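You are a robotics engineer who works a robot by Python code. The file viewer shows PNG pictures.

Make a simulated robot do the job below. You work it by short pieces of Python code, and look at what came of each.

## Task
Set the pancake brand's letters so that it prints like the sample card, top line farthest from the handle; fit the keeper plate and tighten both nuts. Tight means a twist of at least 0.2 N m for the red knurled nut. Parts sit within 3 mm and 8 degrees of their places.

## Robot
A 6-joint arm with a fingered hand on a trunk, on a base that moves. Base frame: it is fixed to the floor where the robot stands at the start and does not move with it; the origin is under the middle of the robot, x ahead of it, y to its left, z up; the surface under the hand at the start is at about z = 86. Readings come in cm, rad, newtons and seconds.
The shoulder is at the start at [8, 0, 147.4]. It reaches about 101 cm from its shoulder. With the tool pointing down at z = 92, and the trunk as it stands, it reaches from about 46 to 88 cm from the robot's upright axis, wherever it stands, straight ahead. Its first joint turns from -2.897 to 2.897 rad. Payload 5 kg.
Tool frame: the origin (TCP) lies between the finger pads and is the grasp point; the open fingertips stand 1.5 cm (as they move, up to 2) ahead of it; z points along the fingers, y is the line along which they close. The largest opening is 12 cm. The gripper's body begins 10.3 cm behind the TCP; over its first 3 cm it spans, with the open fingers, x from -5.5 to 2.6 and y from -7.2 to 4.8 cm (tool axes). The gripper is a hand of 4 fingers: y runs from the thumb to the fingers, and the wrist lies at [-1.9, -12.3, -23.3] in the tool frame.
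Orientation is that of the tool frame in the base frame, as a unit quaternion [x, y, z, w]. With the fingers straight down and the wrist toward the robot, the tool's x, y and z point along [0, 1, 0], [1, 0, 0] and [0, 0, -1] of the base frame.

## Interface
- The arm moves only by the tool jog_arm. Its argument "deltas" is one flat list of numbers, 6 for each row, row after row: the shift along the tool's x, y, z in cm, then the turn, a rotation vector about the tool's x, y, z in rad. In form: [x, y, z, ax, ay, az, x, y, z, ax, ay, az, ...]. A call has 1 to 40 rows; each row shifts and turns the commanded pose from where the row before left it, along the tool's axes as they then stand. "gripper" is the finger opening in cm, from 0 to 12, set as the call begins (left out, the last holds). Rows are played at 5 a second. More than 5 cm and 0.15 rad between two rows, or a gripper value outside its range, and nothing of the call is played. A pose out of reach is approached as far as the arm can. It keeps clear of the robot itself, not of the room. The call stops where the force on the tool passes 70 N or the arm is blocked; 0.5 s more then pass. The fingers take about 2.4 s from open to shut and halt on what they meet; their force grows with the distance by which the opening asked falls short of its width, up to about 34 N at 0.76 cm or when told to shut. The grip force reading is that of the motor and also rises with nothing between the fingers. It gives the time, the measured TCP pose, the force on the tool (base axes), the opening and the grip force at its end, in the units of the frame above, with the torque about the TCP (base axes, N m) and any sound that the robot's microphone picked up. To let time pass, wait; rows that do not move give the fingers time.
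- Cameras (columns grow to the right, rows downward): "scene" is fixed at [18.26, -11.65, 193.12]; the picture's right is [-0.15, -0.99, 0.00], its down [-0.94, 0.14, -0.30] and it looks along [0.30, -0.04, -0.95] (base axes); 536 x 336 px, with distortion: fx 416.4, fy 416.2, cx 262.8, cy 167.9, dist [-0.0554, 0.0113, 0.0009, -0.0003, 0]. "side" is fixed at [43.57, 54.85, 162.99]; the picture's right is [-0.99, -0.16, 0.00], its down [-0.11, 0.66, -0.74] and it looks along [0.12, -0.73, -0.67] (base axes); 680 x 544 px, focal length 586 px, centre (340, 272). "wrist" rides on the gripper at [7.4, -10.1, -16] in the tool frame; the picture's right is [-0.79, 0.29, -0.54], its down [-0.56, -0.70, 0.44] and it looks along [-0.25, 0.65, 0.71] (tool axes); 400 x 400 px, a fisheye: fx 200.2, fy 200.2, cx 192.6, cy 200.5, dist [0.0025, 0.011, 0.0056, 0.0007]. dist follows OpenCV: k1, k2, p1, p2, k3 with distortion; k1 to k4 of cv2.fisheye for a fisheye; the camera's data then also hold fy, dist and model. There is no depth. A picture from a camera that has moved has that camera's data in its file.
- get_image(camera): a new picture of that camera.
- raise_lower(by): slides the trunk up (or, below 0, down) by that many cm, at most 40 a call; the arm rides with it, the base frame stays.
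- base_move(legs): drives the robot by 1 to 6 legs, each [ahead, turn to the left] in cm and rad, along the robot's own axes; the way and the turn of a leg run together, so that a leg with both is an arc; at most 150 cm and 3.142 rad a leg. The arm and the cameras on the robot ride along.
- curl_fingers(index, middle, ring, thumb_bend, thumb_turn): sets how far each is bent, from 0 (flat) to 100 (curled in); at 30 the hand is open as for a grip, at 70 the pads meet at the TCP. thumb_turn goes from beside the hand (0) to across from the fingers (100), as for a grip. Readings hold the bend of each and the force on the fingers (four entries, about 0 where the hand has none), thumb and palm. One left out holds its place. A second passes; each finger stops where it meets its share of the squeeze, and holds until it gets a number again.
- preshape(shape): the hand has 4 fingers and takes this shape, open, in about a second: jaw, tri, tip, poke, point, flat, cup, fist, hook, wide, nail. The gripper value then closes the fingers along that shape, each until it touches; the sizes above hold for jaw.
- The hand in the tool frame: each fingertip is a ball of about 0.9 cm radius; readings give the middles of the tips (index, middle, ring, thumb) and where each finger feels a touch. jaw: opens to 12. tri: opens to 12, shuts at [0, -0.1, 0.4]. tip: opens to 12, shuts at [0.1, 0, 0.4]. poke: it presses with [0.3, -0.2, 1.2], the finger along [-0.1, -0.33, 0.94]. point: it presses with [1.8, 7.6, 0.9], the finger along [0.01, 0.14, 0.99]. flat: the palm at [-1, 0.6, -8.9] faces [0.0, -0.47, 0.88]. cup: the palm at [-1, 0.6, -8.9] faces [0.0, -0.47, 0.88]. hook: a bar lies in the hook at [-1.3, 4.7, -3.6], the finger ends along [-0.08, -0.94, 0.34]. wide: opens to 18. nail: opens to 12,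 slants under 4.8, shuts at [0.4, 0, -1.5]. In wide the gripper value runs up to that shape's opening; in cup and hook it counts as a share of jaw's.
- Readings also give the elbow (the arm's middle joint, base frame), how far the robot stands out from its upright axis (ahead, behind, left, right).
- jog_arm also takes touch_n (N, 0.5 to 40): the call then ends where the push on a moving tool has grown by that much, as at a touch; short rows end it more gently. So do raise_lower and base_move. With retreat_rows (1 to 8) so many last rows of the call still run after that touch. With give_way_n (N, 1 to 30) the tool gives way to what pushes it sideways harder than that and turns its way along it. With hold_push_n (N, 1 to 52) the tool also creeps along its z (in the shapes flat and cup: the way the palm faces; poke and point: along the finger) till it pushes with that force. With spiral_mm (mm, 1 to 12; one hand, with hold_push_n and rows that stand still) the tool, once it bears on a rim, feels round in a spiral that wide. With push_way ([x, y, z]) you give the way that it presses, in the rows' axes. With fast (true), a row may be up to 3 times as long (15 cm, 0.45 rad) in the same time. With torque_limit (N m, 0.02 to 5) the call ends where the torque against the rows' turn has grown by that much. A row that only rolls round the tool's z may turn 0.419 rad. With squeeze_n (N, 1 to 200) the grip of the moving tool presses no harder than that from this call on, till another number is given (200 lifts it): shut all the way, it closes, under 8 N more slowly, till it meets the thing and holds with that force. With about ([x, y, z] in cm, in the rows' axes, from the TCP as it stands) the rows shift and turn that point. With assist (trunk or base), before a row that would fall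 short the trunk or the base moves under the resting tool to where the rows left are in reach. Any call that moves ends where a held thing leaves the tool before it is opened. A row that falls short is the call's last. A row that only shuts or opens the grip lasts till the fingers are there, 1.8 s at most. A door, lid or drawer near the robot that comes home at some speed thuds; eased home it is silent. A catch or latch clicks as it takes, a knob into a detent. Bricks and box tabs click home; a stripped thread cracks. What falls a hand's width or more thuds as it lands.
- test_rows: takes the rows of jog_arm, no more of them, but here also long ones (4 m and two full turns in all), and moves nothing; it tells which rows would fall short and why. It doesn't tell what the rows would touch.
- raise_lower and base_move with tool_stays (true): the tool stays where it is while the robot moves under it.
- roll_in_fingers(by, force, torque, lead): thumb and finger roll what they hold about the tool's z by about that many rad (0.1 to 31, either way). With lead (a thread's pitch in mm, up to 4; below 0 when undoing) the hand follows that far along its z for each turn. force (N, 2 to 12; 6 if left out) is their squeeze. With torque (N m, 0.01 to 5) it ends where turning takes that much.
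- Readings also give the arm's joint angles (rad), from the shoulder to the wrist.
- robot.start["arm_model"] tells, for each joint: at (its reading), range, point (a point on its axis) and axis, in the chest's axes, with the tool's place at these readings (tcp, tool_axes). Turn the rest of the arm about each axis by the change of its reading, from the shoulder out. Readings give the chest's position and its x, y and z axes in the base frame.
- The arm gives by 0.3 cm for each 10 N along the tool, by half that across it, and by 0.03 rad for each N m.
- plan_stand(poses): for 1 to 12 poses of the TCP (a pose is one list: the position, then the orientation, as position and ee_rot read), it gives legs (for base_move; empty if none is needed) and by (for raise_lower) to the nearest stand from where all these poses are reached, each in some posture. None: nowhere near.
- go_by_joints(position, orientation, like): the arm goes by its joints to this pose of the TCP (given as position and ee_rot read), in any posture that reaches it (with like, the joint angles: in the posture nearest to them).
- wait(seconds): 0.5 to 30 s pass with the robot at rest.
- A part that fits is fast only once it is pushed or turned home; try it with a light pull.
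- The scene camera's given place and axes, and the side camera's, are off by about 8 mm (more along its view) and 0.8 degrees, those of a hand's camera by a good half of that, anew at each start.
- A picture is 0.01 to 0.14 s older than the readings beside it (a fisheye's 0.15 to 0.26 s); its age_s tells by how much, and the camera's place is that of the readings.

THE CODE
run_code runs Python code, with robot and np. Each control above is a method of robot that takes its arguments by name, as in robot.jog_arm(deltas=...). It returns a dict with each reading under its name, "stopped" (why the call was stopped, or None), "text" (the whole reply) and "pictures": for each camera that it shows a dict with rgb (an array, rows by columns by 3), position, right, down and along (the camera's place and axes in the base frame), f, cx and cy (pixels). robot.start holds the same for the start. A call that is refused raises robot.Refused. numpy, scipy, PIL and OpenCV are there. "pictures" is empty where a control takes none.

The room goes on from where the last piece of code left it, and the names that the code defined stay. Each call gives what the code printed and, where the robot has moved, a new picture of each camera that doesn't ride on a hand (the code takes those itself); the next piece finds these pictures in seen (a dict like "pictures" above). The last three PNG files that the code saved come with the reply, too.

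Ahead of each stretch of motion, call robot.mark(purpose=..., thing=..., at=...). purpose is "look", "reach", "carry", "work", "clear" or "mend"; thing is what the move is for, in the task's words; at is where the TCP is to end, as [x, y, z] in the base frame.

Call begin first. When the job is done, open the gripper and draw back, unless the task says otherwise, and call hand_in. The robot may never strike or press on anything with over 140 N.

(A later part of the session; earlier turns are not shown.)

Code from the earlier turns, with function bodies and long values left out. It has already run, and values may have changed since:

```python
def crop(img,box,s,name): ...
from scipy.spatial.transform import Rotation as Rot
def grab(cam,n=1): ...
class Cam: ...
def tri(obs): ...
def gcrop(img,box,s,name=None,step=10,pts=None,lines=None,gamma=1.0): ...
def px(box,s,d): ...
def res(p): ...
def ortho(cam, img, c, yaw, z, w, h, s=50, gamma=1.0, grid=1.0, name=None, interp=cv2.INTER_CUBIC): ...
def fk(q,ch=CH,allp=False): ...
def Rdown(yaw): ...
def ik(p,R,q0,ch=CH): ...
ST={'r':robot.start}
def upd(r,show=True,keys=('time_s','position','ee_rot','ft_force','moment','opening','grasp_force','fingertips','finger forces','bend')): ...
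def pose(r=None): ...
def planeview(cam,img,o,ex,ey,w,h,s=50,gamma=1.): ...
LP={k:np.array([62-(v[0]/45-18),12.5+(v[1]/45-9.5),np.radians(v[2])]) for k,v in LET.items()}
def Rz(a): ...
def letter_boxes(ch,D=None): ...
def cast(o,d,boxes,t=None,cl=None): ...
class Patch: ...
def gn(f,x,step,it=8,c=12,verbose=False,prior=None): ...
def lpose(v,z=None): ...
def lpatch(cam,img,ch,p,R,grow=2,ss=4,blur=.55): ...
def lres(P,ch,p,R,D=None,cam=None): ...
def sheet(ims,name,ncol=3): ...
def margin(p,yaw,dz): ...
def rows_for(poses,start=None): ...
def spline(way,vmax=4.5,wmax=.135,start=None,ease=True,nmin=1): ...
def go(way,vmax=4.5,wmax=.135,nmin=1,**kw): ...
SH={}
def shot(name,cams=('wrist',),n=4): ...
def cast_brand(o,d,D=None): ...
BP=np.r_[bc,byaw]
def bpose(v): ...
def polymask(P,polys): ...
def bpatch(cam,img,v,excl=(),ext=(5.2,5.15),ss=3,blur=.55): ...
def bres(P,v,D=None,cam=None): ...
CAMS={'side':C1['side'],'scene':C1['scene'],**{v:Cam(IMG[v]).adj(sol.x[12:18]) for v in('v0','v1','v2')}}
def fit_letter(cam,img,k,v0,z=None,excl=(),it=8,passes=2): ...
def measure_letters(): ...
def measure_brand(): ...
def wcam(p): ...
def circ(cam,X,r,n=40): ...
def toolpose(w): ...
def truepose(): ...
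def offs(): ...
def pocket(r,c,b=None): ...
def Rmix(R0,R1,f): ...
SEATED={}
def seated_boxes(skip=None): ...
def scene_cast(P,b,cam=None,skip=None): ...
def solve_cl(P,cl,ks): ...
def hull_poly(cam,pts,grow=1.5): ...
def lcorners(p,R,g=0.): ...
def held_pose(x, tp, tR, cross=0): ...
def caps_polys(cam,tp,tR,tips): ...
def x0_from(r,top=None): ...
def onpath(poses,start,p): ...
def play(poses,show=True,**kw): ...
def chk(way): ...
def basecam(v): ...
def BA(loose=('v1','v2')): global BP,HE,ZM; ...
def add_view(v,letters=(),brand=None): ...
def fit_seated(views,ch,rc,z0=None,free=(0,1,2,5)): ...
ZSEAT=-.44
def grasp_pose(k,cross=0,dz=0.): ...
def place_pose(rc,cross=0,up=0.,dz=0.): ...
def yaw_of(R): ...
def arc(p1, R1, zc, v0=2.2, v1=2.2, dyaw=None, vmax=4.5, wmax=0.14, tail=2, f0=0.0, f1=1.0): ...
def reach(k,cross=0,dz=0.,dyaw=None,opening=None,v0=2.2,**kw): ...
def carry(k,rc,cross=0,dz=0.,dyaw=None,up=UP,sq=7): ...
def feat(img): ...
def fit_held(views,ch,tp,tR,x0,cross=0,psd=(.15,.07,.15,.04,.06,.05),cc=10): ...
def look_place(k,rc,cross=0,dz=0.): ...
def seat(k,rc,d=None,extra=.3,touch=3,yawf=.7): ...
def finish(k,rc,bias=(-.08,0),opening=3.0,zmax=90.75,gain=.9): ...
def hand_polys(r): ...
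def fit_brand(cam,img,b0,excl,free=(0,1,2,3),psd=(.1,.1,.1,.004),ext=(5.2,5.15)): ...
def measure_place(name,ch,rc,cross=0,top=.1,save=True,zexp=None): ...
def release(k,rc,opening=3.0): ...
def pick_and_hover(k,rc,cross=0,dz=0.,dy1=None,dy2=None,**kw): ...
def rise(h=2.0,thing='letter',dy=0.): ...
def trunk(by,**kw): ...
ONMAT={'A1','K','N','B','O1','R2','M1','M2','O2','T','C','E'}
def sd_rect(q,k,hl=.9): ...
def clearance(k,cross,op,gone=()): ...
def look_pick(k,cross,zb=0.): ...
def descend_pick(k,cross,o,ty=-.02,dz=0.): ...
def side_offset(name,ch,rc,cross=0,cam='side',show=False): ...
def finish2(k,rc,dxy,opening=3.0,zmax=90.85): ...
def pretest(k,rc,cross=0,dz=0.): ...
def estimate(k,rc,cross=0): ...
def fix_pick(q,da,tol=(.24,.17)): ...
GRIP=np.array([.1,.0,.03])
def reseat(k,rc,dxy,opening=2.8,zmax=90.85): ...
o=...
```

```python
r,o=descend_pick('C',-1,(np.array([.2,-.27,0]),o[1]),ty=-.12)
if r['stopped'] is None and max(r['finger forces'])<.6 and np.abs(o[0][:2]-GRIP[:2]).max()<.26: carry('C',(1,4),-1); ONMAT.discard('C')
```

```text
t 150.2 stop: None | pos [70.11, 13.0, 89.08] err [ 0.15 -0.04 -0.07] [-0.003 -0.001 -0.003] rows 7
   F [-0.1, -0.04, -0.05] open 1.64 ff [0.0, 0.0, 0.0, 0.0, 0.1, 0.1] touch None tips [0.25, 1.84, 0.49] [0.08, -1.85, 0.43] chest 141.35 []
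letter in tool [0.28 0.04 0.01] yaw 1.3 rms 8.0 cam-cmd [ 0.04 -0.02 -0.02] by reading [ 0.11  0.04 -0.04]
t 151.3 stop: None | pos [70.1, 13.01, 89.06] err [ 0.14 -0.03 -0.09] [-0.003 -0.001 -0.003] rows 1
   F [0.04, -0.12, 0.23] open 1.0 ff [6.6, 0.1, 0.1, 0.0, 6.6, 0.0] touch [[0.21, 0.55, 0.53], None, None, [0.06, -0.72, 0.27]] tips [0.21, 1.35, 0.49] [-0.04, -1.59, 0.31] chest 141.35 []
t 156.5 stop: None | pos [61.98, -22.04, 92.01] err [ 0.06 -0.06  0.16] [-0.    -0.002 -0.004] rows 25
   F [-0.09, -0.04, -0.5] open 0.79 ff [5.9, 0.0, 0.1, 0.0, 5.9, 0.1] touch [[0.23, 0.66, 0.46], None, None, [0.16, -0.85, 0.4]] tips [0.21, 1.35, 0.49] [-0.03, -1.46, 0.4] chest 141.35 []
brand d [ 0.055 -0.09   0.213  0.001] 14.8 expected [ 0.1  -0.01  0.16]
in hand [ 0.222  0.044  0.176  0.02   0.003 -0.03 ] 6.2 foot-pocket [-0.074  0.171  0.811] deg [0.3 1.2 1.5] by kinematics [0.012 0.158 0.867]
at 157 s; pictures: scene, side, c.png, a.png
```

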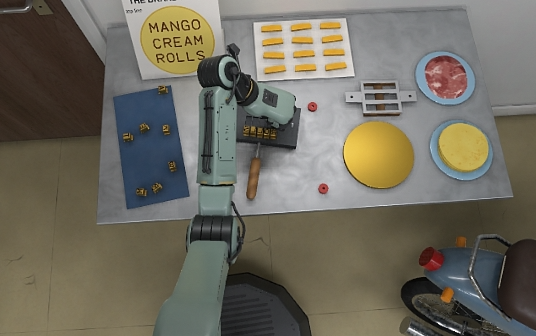

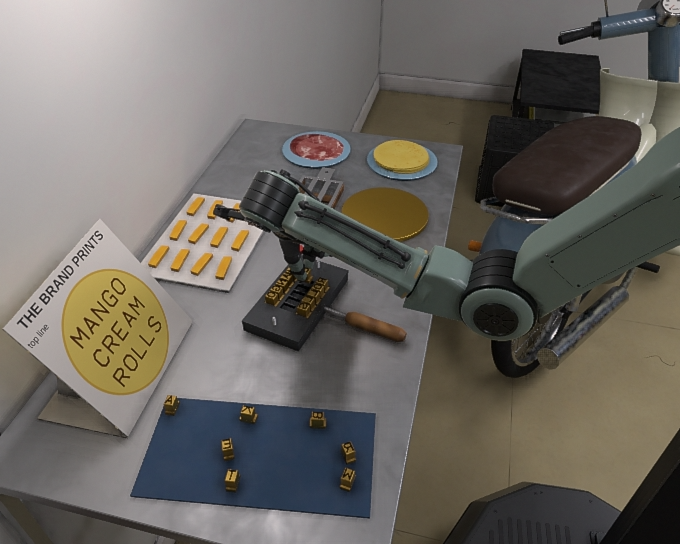

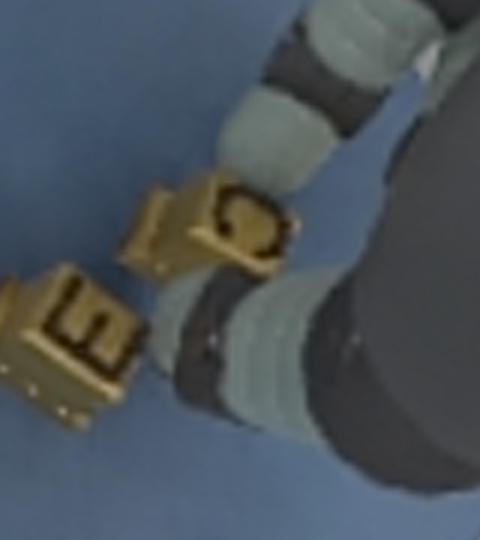

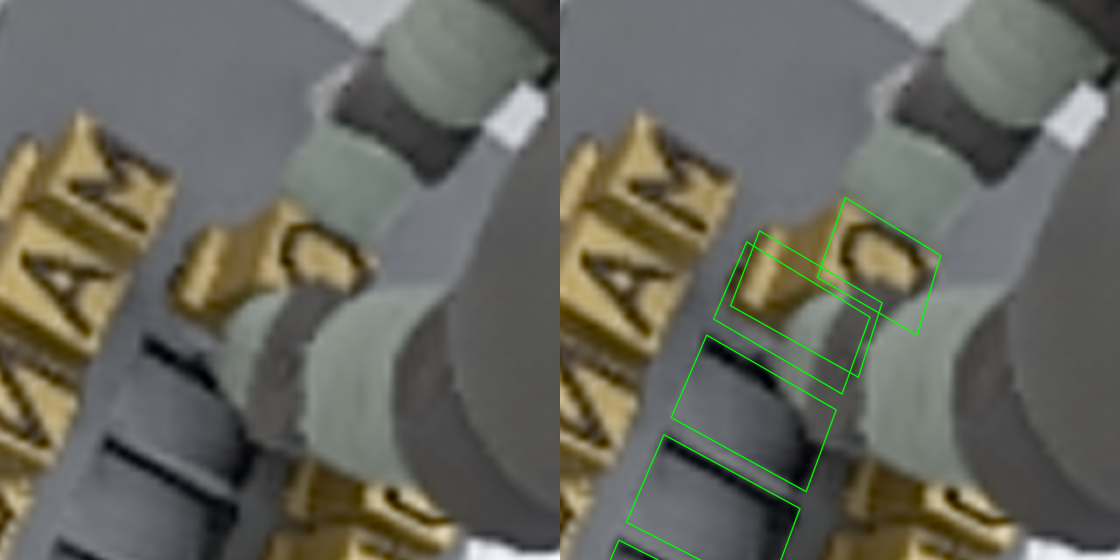

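```python
LP['E'][:2]+=[-.05,.1]
if finish2('C',(1,4),(.02,.14),opening=2.4) and pretest('E',(1,2),1):
    pick_and_hover('E',(1,2),1,dz=.1); ONMAT.discard('E')
```

```text
t 158.4 stop: stopped in row 6: the force on the tool changed by as much as was asked; the commanded pose now lies on the row's line, as far along as the tool got | pos [61.9, -21.99, 90.56] err [ 0.11 -0.07  0.26] [ 0.002 -0.     0.   ] rows 6
   F [-0.1, -0.9, 1.1] open 0.73 ff [6.9, 0.1, 0.1, 0.0, 6.1, 0.1] touch [[0.21, 0.75, 0.6], None, None, [0.06, -0.65, 0.39]] tips [0.14, 1.41, 0.6] [0.16, -1.49, 0.36] chest 141.34 []
went down 1.29 expected 1.25
t 159.9 stop: None | pos [61.8, -21.78, 90.61] err [0.01 0.14 0.05] [ 0.002 -0.     0.   ] rows 1
   F [-0.07, -0.45, 0.45] open 2.47 ff [0.0, 0.0, 0.0, 0.0, 0.1, 0.0] touch None tips [0.14, 2.23, 0.48] [0.05, -2.3, 0.43] chest 141.35 []
hand moved on release [-0.17 -0.16  0.05]
E 22 14 every row is in reach
t 164.9 stop: None | pos [66.51, 13.49, 89.34] err [0.04 0.37 0.09] [ 0.001  0.002 -0.001] rows 24
   F [-0.17, 0.03, 0.25] open 2.46 ff [0.1, 0.1, 0.1, 0.0, 0.1, 0.0] touch None tips [0.14, 2.23, 0.48] [0.05, -2.3, 0.43] chest 141.35 []
letter in tool [-0.1  -0.14  0.16] yaw 1.6 rms 7.7 cam-cmd [-0.1   0.29  0.03] by reading [-0.22 -0.18  0.22]
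t 166.4 stop: None | pos [66.5, 13.48, 89.35] err [0.03 0.36 0.1 ] [ 0.001  0.002 -0.001] rows 1
   F [-0.23, -0.11, 0.11] open 1.02 ff [6.3, 0.1, 0.0, 0.0, 6.3, 0.1] touch [[0.16, 0.72, 0.37], None, None, [0.1, -0.65, 0.38]] tips [0.21, 1.39, 0.47] [0.02, -1.5, 0.36] chest 141.35 []
t 170.0 stop: None | pos [63.14, -18.54, 91.87] err [ 0.    0.05 -0.08] [0. 0. 0.] rows 16
   F [-0.34, 0.03, -0.85] open 1.08 ff [6.3, 0.1, 0.0, 0.1, 6.2, 0.0] touch [[0.26, 0.73, 0.52], None, None, [0.09, -0.7, 0.43]] tips [0.21, 1.39, 0.47] [0.02, -1.5, 0.36] chest 141.35 []
brand d [-0.167 -0.187 -0.079 -0.002] 11.7 expected [ 0.05 -0.13 -0.01]
in hand [ 0.07   0.015  0.309  0.012 -0.086 -0.014] 6.7 foot-pocket [-0.127  0.389  0.831] deg [ 4.8 -0.6  0.9] by kinematics [-0.011  0.2    0.76 ]
at 170 s; pictures: scene, side, b.png, c.png, a.png
```

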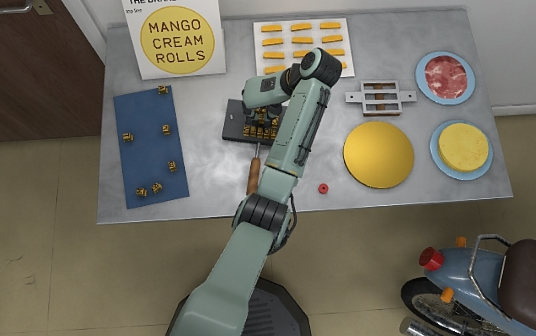

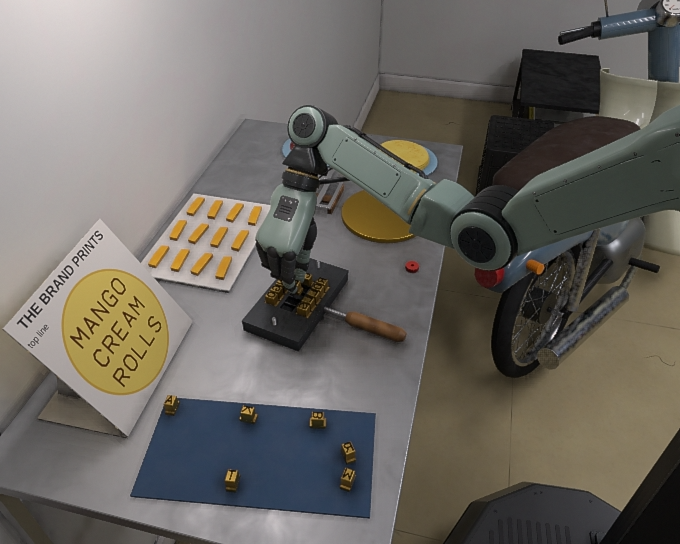

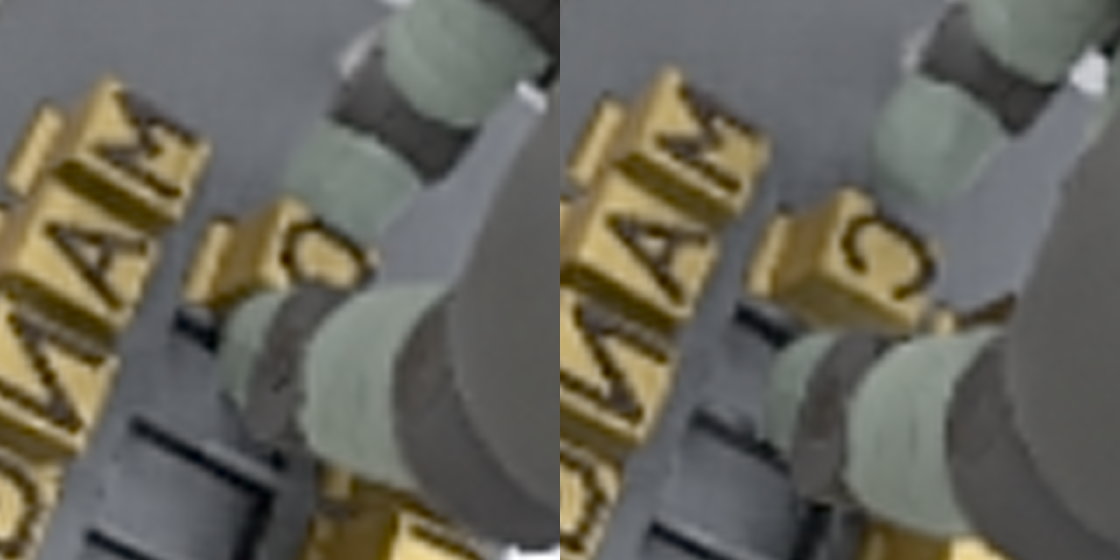

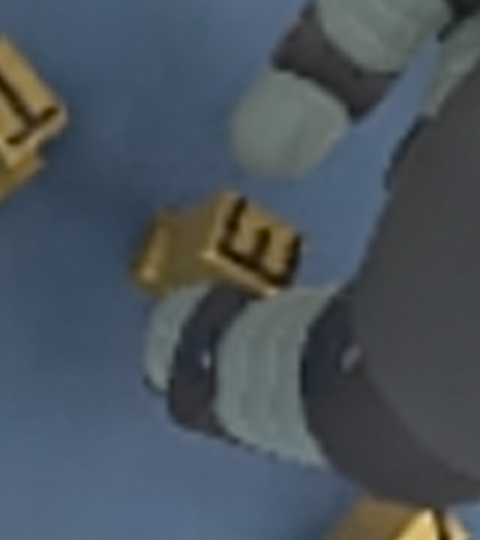

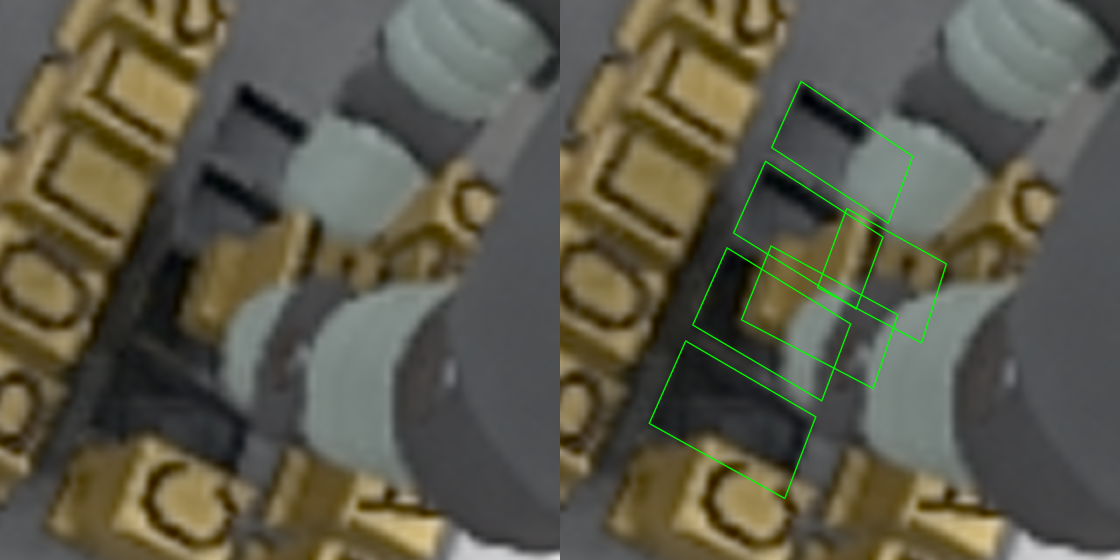

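```python
SH['hovE']['scene']=grab('scene',6)
side_offset('hovE','E',(1,2),1,cam='scene',show=True)
ims=[]
for c,w in(('scene',22),('side',34)):
    uv=CAMS[c].proj(pocket(1,2)[0]+[0,0,1.5]).astype(int); ims.append(gcrop(SH['hovE'][c]['f32'],(uv[0]-w,uv[1]-w,uv[0]+w,uv[1]+w),350/w,gamma=.7,step=0))
sheet(ims,'a.png',2)
```

```text
scene offset [-0.032 -0.185] [0.04 0.03] 7.4 px 115
at 170 s; pictures: b.png, a.png
```

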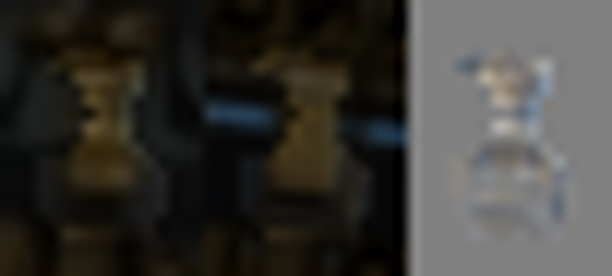

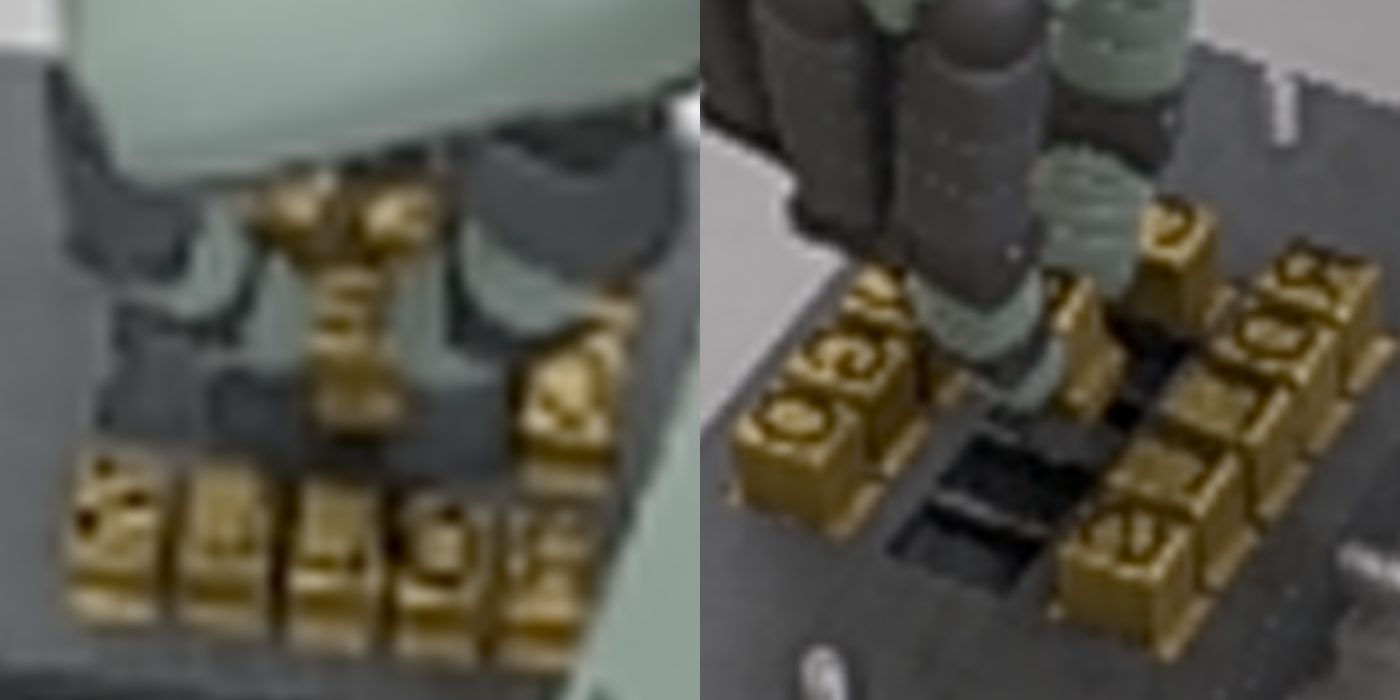

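```python
finish2('E',(1,2),(-.12,.3),opening=1.6,zmax=90.9)
```

```text
t 171.3 stop: stopped in row 4: the force on the tool changed by as much as was asked; the commanded pose now lies on the row's line, as far along as the tool got | pos [62.9, -18.64, 91.32] err [ 0.08 -0.02  0.94] [ 0.002 -0.     0.001] rows 6
   F [-0.4, 0.3, 0.5] open 1.09 ff [6.7, 0.1, 0.0, 0.0, 6.8, 0.0] touch [[0.18, 0.68, 0.35], None, None, [0.04, -0.73, 0.4]] tips [0.21, 1.39, 0.47] [0.02, -1.5, 0.36] chest 141.35 []
went down 0.63 expected 1.27
NOT DOWN
at 171 s; pictures: scene, side
```

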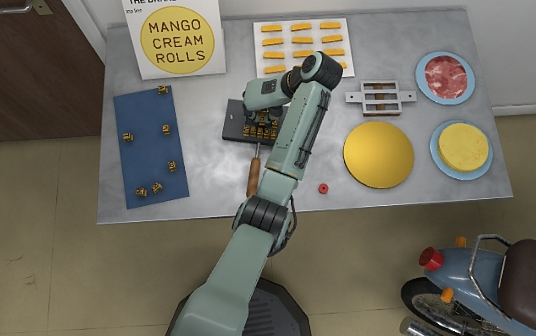

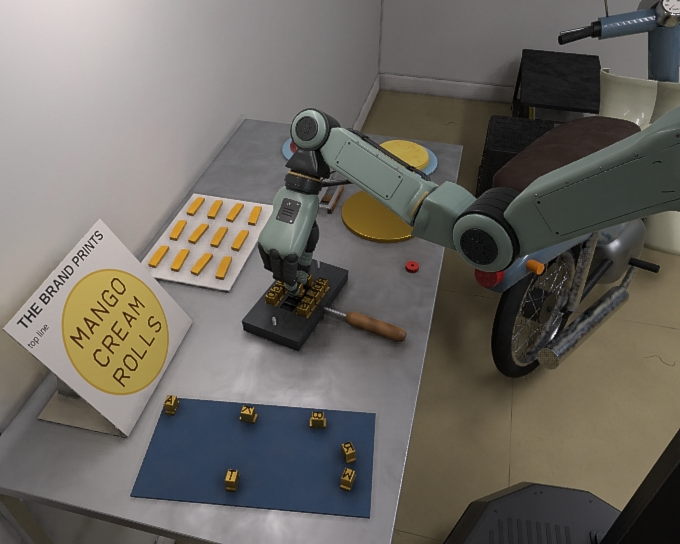

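```python
shot('hovE',('wrist','side','scene'),6); look_place('E',(1,2),1,.1); side_offset('hovE','E',(1,2),1,cam='scene')
s=SH['hovE']; gcrop(s['wrist']['f32'],(150,215,215,275),14,'b.png',gamma=.5,step=0)
ims=[]
for c,w in(('scene',18),('side',22)):
    uv=CAMS[c].proj(pocket(1,2)[0]+[0,0,1]).astype(int); pk,Rk=pocket(1,2)
    ims.append(gcrop(s[c]['f32'],(uv[0]-w,uv[1]-w,uv[0]+w,uv[1]+w),350/w,gamma=.6,step=0,lines=[CAMS[c].proj(np.array([[-.75,-1.25,0],[.75,-1.25,0],[.75,1.25,0],[-.75,1.25,0],[-.75,-1.25,0]])@Rk.T+pocket(1,j)[0]) for j in(0,2,4)]))
sheet(ims,'c.png',2)
```

```text
brand d [-0.213  0.018  0.051 -0.002] 11.7 expected [ 0.   -0.03  0.08]
in hand [ 0.083  0.019  0.288  0.003 -0.11  -0.   ] 6.1 foot-pocket [0.085 0.189 0.206] deg [ 6.2 -0.1 -0.4] by kinematics [ 0.103 -0.029  0.18 ]
scene offset [0.02  0.232] [0.036 0.022] 8.0 px 104
at 171 s; pictures: a.png, b.png, c.png
```

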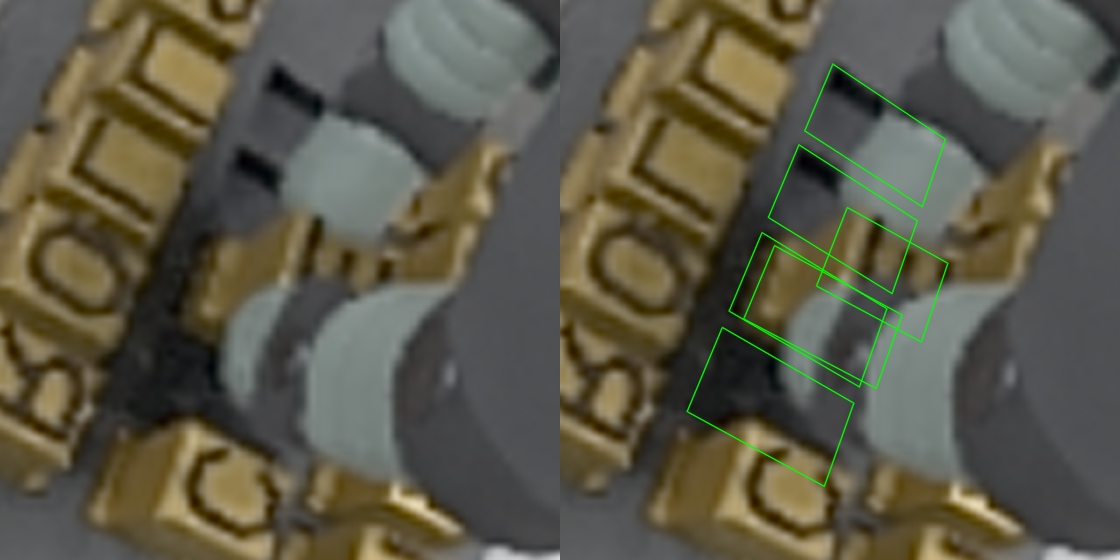

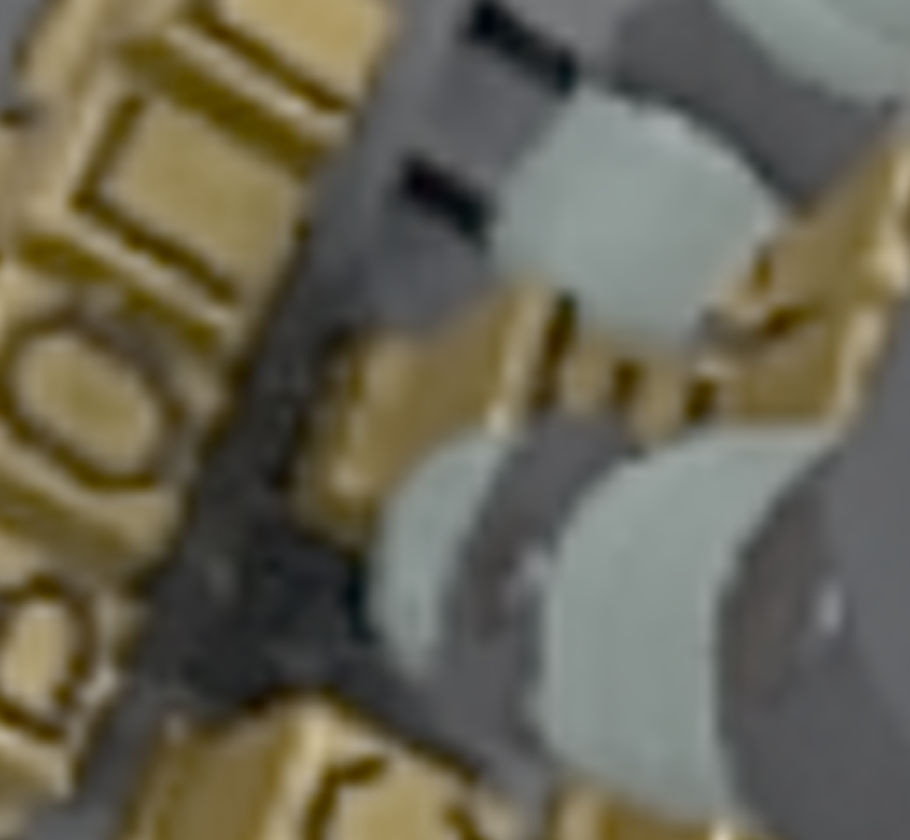

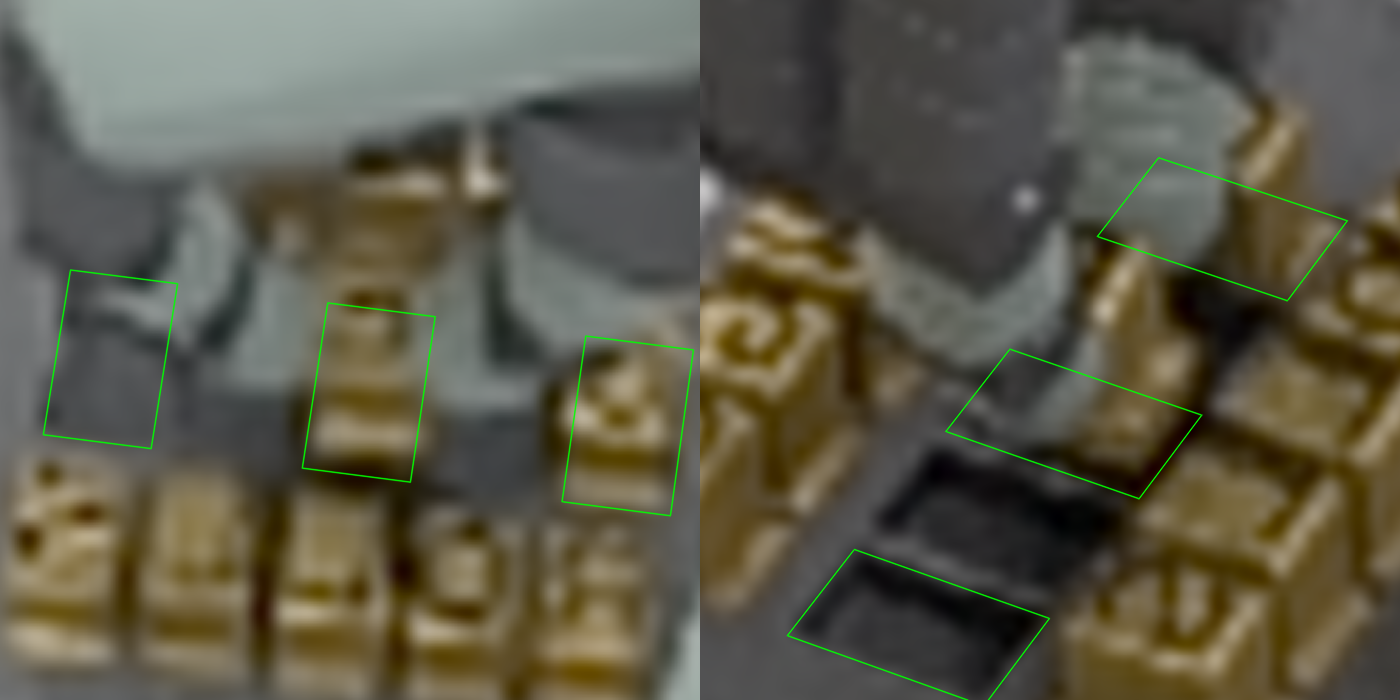

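```python
p0,R0=ST['cmd']; Rk=pocket(1,2)[1]; p=p0-Rk@np.array([.04,.2,0])
r=play([(p+[0,0,.06],R0)]+[(p+Rk@np.array([0,y,-z]),R0) for z,y in((.05,0),(.25,0),(.45,.03),(.65,.08),(.85,.12),(1.0,.14))],touch_n=3)
if r['position'][2]<90.95: release('E',(1,2),1.6)
```

```text
t 172.7 stop: stopped in row 5: the force on the tool changed by as much as was asked; the commanded pose now lies on the row's line, as far along as the tool got | pos [62.63, -18.43, 91.39] err [-0.14  0.13  1.07] [ 0.002 -0.     0.001] rows 7
   F [0.4, -0.4, 1.5] open 1.1 ff [6.9, 0.1, 0.0, 0.0, 6.8, 0.0] touch [[0.23, 0.74, 0.37], None, None, [0.11, -0.67, 0.34]] tips [0.21, 1.39, 0.47] [-0.02, -1.4, 0.28] chest 141.34 []
at 173 s; pictures: scene, side
```

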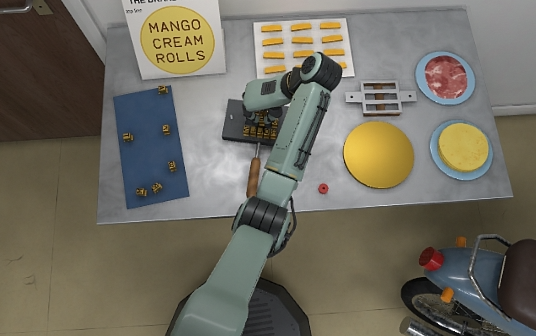

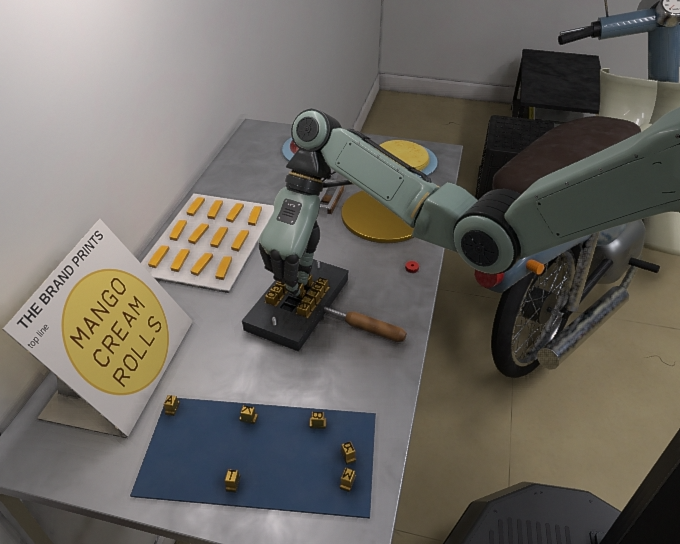

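```python
SH['hovE_2']=SH['hovE']
shot('hovE',('wrist','side','scene'),6); look_place('E',(1,2),1,.1); side_offset('hovE','E',(1,2),1,cam='scene')
s=SH['hovE']; sheet([gcrop(SH[n]['wrist']['f32'],(150,215,215,275),12,gamma=.5,step=0) for n in('hovE_2','hovE')],'b.png',2)
ims=[]
for c,w in(('scene',18),('side',22)):
    uv=CAMS[c].proj(pocket(1,2)[0]+[0,0,1]).astype(int); pk,Rk=pocket(1,2)
    ims.append(gcrop(s[c]['f32'],(uv[0]-w,uv[1]-w,uv[0]+w,uv[1]+w),350/w,gamma=.6,step=0,lines=[CAMS[c].proj(np.array([[-.75,-1.25,0],[.75,-1.25,0],[.75,1.25,0],[-.75,1.25,0],[-.75,-1.25,0]])@Rk.T+pocket(1,j)[0]) for j in(0,2,4)]))
sheet(ims,'c.png',2)
```

```text
brand d [-0.264 -0.003  0.045 -0.002] 11.4 expected [-0.04 -0.08 -0.01]
in hand [ 0.049  0.063  0.307  0.014 -0.114 -0.026] 5.5 foot-pocket [0.026 0.015 0.172] deg [ 6.5 -0.8  1.1] by kinematics [ 0.016 -0.223  0.226]
scene offset [0.031 0.086] [0.044 0.026] 10.2 px 109
at 173 s; pictures: a.png, b.png, c.png
```

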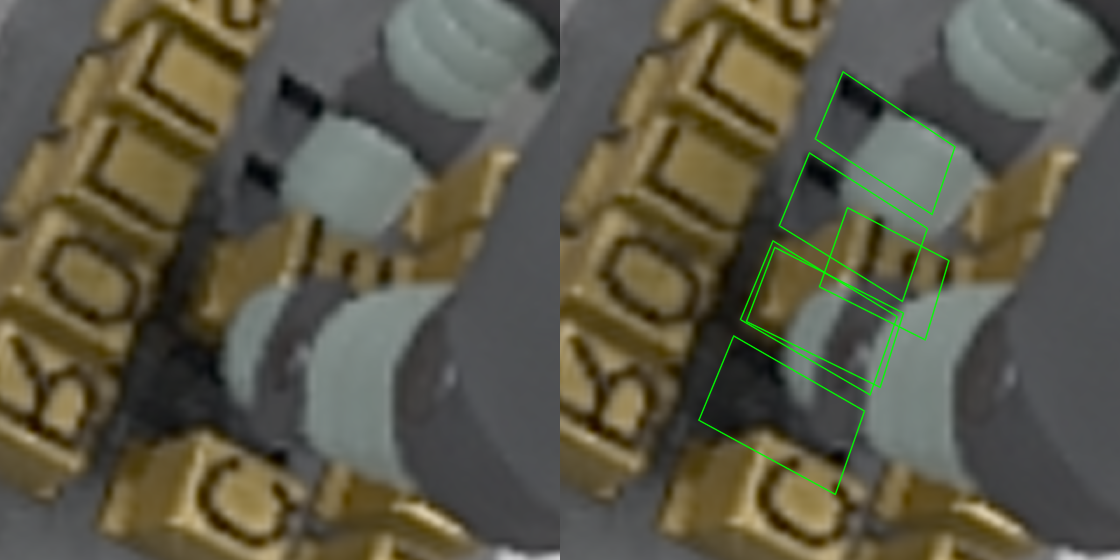

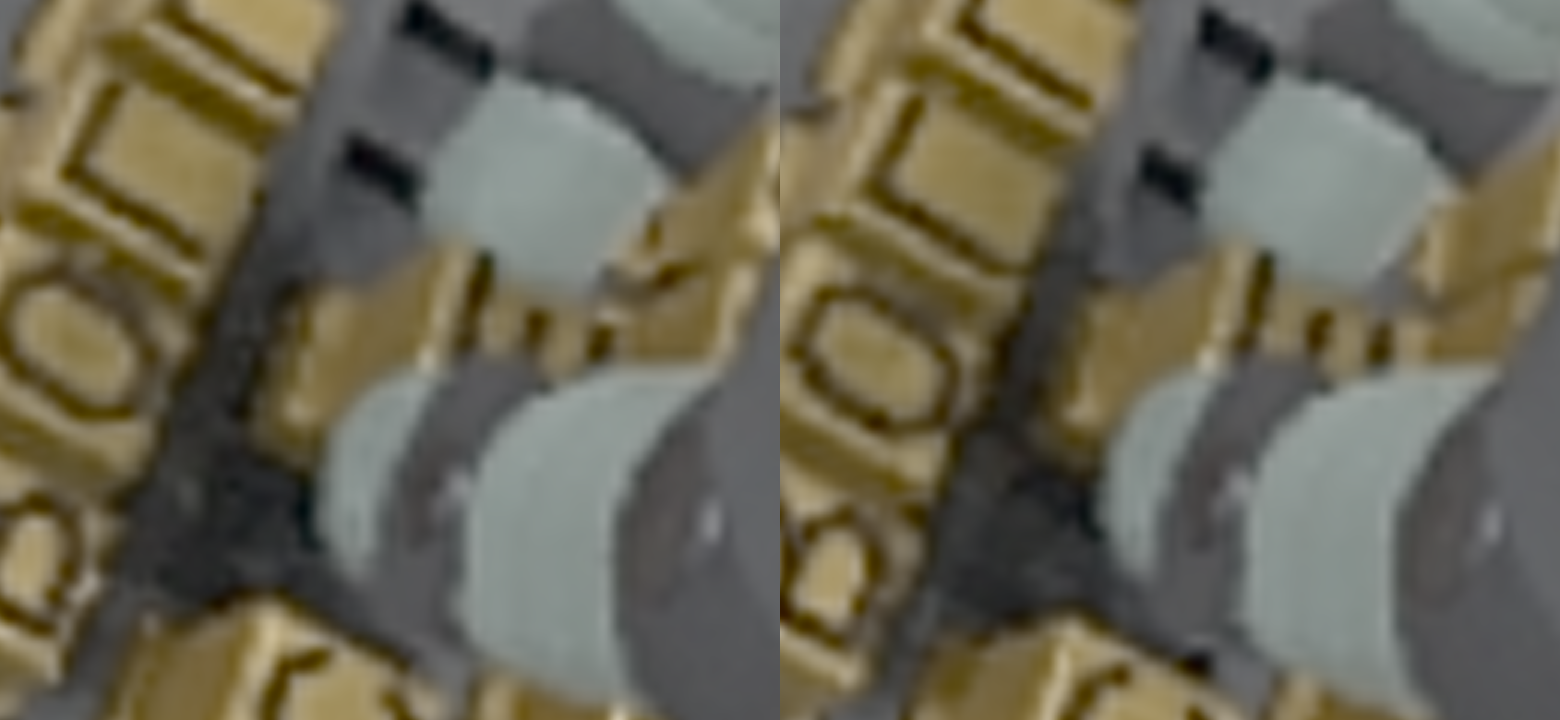

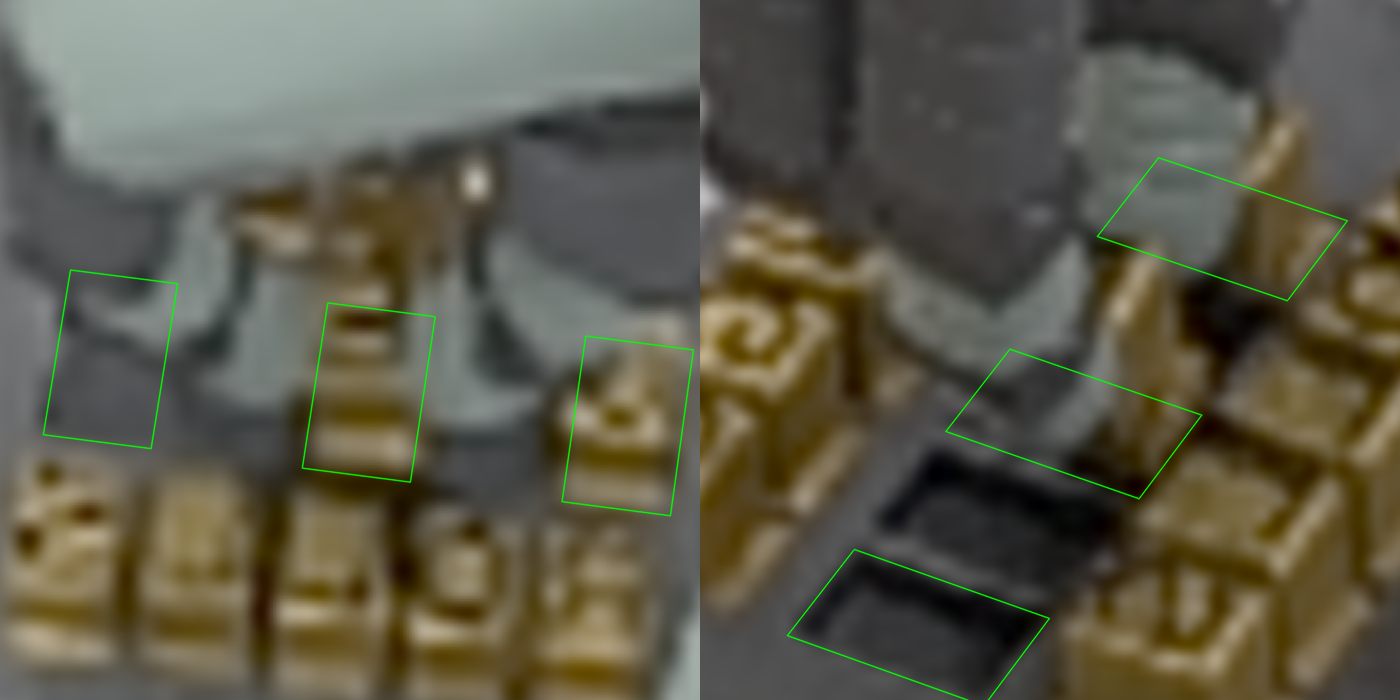

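```python
p0,R0=ST['cmd']; Rk=pocket(1,2)[1]; foot=p0+R0@np.array([-.15,.05,2.4])
Q=Rot.from_rotvec(Rk[:,0]*np.radians(-5)).as_matrix(); R=Q@R0; p=foot+Q@(p0-foot)+Rk@np.array([-.02,-.12,0])
robot.mark(purpose='mend',thing='letter E',at=[float(v) for v in p-[0,0,.7]])
r=play([((p0+p)/2+[0,0,.15],Rmix(R0,R,.5)),(p+[0,0,.15],R),(p+[0,0,.05],R)]+[(p-[0,0,z],R) for z in(.15,.4,.6,.8,.95)],touch_n=3)
if r['position'][2]<90.98: release('E',(1,2),1.6)
```

```text
t 174.4 stop: stopped in row 6: the force on the tool changed by as much as was asked; the commanded pose now lies on the row's line, as far along as the tool got | pos [62.75, -18.52, 91.21] err [0.02 0.01 0.78] [ 0.002 -0.001 -0.001] rows 8
   F [0.5, -0.3, 1.5] open 1.1 ff [6.8, 0.1, 0.0, 0.1, 6.8, 0.0] touch [[0.16, 0.66, 0.37], None, None, [0.09, -0.88, 0.35]] tips [0.16, 1.29, 0.54] [-0.01, -1.56, 0.3] chest 141.35 []
at 174 s; pictures: scene, side
```

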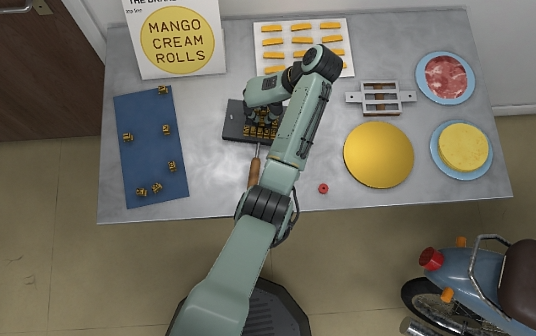

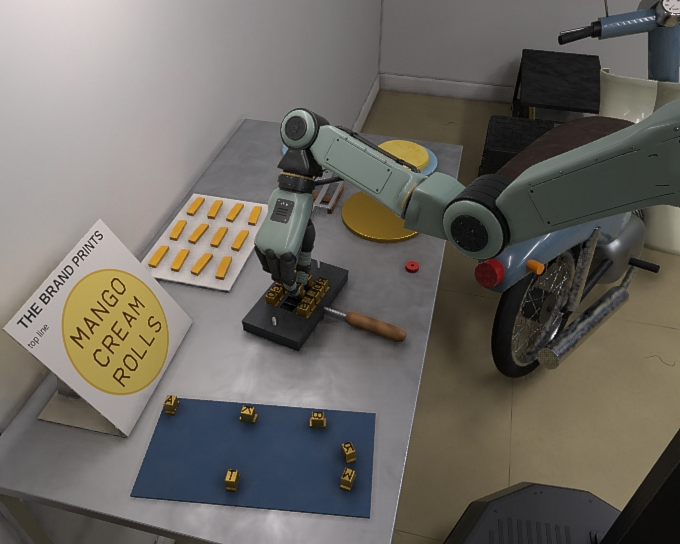

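```python
SH['hovE_3']=SH['hovE']
def x0_from(r,top=None):
    tips=np.array(r['fingertips']); y=((tips[0][1]-.65)+(tips[3][1]+.85))/2
    return np.array([.11,y,.5 if top is None else top,0,ST.get('ty0',0),0])
ST['ty0']=-.1
shot('hovE',('wrist','side','scene'),6); look_place('E',(1,2),1,.2); side_offset('hovE','E',(1,2),1,cam='scene')
s=SH['hovE']; sheet([gcrop(SH[n]['wrist']['f32'],(150,215,215,275),12,gamma=.5,step=0) for n in('hovE_3','hovE')],'b.png',2)
ims=[]
for c,w in(('scene',18),('side',22)):
    uv=CAMS[c].proj(pocket(1,2)[0]+[0,0,1]).astype(int); pk,Rk=pocket(1,2)
    ims.append(gcrop(s[c]['f32'],(uv[0]-w,uv[1]-w,uv[0]+w,uv[1]+w),350/w,gamma=.6,step=0,lines=[CAMS[c].proj(np.array([[-.75,-1.25,0],[.75,-1.25,0],[.75,1.25,0],[-.75,1.25,0],[-.75,-1.25,0]])@Rk.T+pocket(1,j)[0]) for j in(0,2,4)]))
sheet(ims,'c.png',2); ST['ty0']=0
```

```text
brand d [-0.302 -0.088  0.186 -0.001] 11.0 expected [-0.08 -0.13  0.22]
in hand [ 0.054 -0.043  0.277 -0.017 -0.159  0.006] 5.6 foot-pocket [ 0.037 -0.005  0.11 ] deg [ 4.1  1.1 -0.9] by kinematics [ 0.057 -0.234  0.079]
scene offset [0.095 0.069] [0.033 0.03 ] 8.1 px 103
at 174 s; pictures: a.png, b.png, c.png
```

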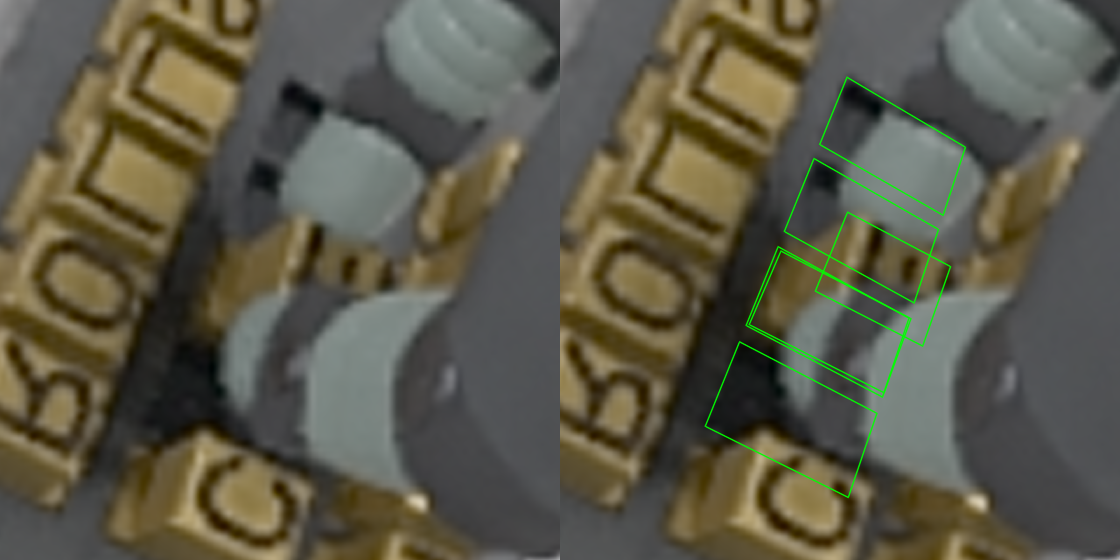

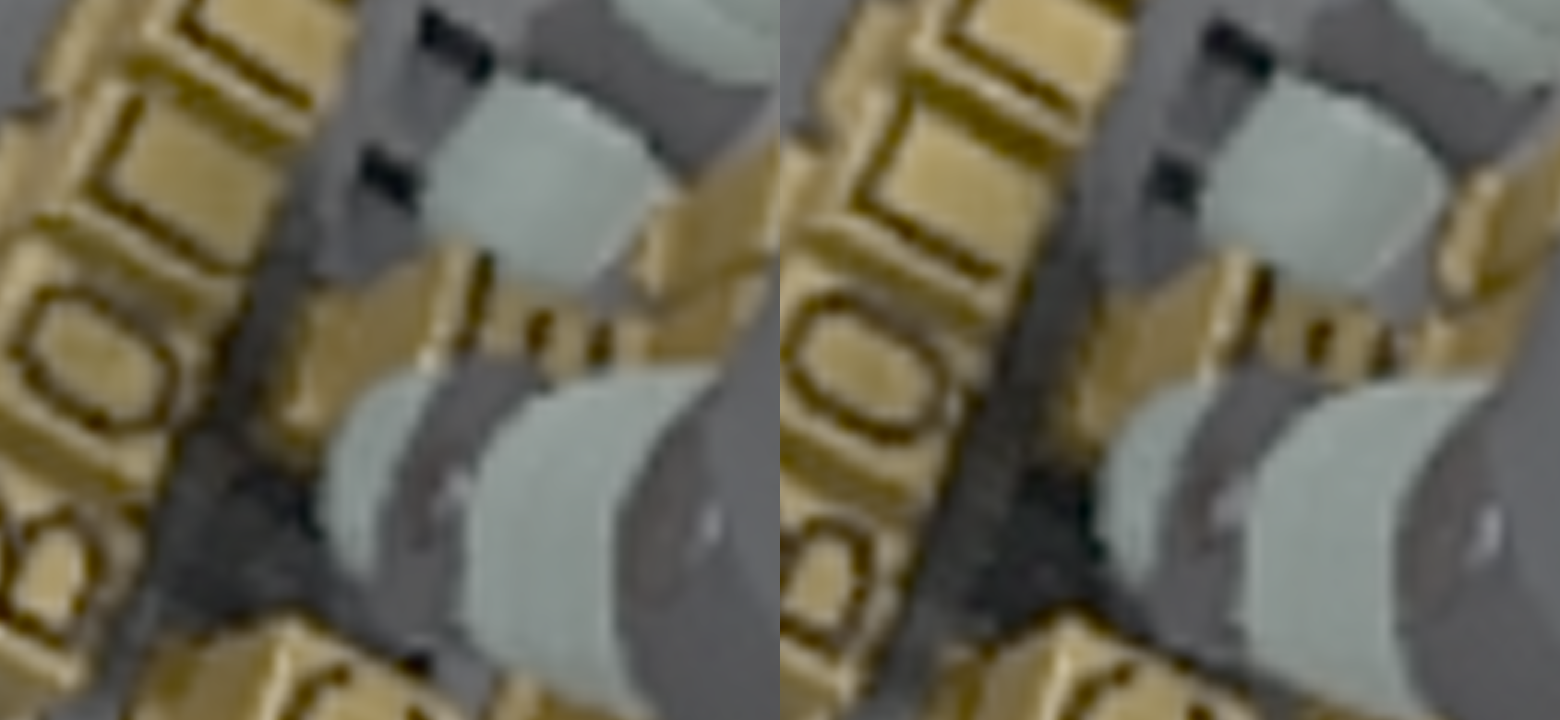

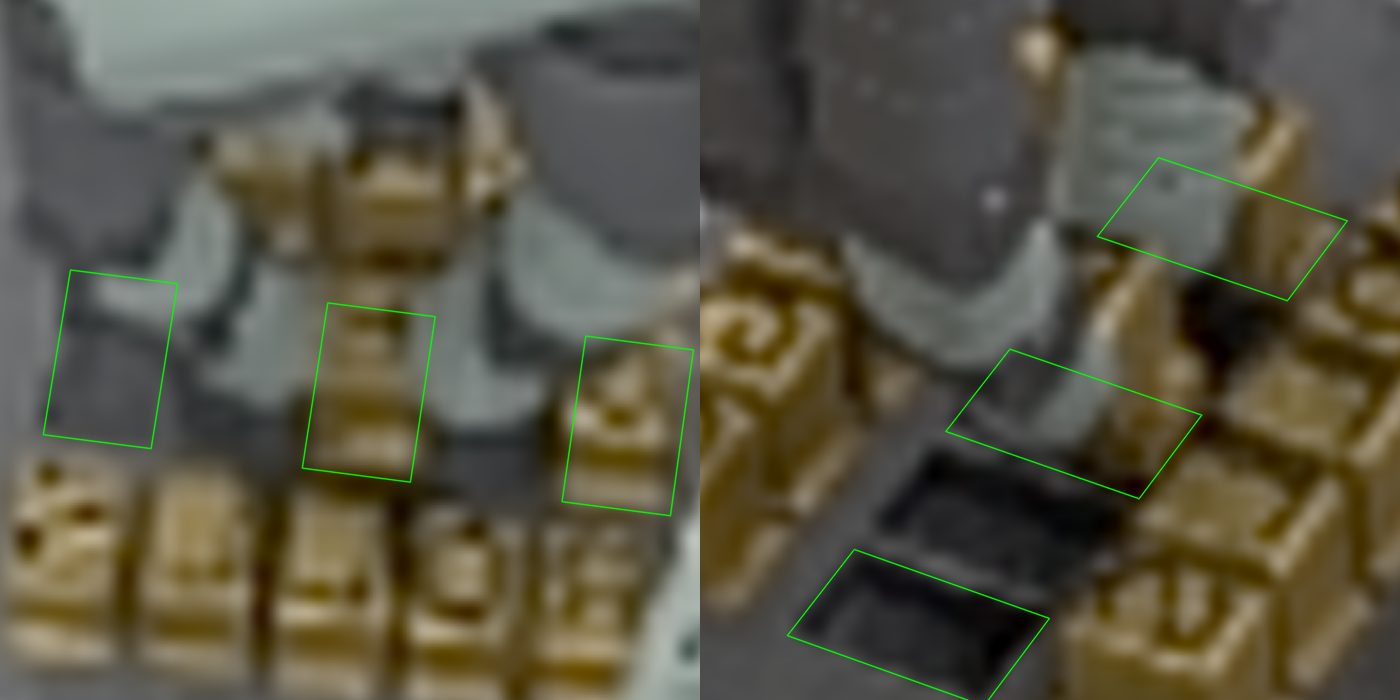

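```python
release('E',(1,2),1.6); del SEATED[(1,2)]
s=shot('relE',('wrist','side','scene'),6); cw=wcam(s['wrist']); hp=hand_polys(s['r']); tp,tR=toolpose(s['wrist'])
b,e,Pb=fit_brand(cw,s['wrist']['f32'],BP+[-.28,-.08,0.18,0],hp+[hull_poly(cw,lcorners(pocket(1,2)[0]+[-.25,0,ZSEAT],Rk,.4))]); print(np.round(b-BP,2))
x,e,Ps=fit_seated([(cw,s['wrist']['f32'],b,hp)],'E',(1,2),free=(2,3,4,5)); print(np.round(x,2),e)
ims=[]
for c,w in(('scene',18),('side',22)):
    uv=CAMS[c].proj(pocket(1,2)[0]+[0,0,1]).astype(int); pk,Rk=pocket(1,2)
    ims.append(gcrop(s[c]['f32'],(uv[0]-w,uv[1]-w,uv[0]+w,uv[1]+w),350/w,gamma=.6,step=0,lines=[CAMS[c].proj(np.array([[-.75,-1.25,0],[.75,-1.25,0],[.75,1.25,0],[-.75,1.25,0],[-.75,-1.25,0]])@Rk.T+pocket(1,j)[0]) for j in(0,2,4)]))
sheet(ims,'c.png',2)
```

```text
t 175.5 stop: None | pos [62.64, -18.55, 91.19] err [-0.09 -0.02 -0.02] [ 0.002  0.001 -0.001] rows 1
   F [0.3, -0.01, 0.66] open 1.48 ff [0.0, 0.0, 0.1, 0.0, 0.0, 0.0] touch None tips [0.21, 1.65, 0.5] [0.0, -1.66, 0.46] chest 141.35 []
[-0.2  -0.08  0.16 -0.  ]
[ 0.    0.   -0.55 -0.02 -0.04 -0.03] 9.075214977469155
at 175 s; pictures: scene, side, b.png, c.png
```

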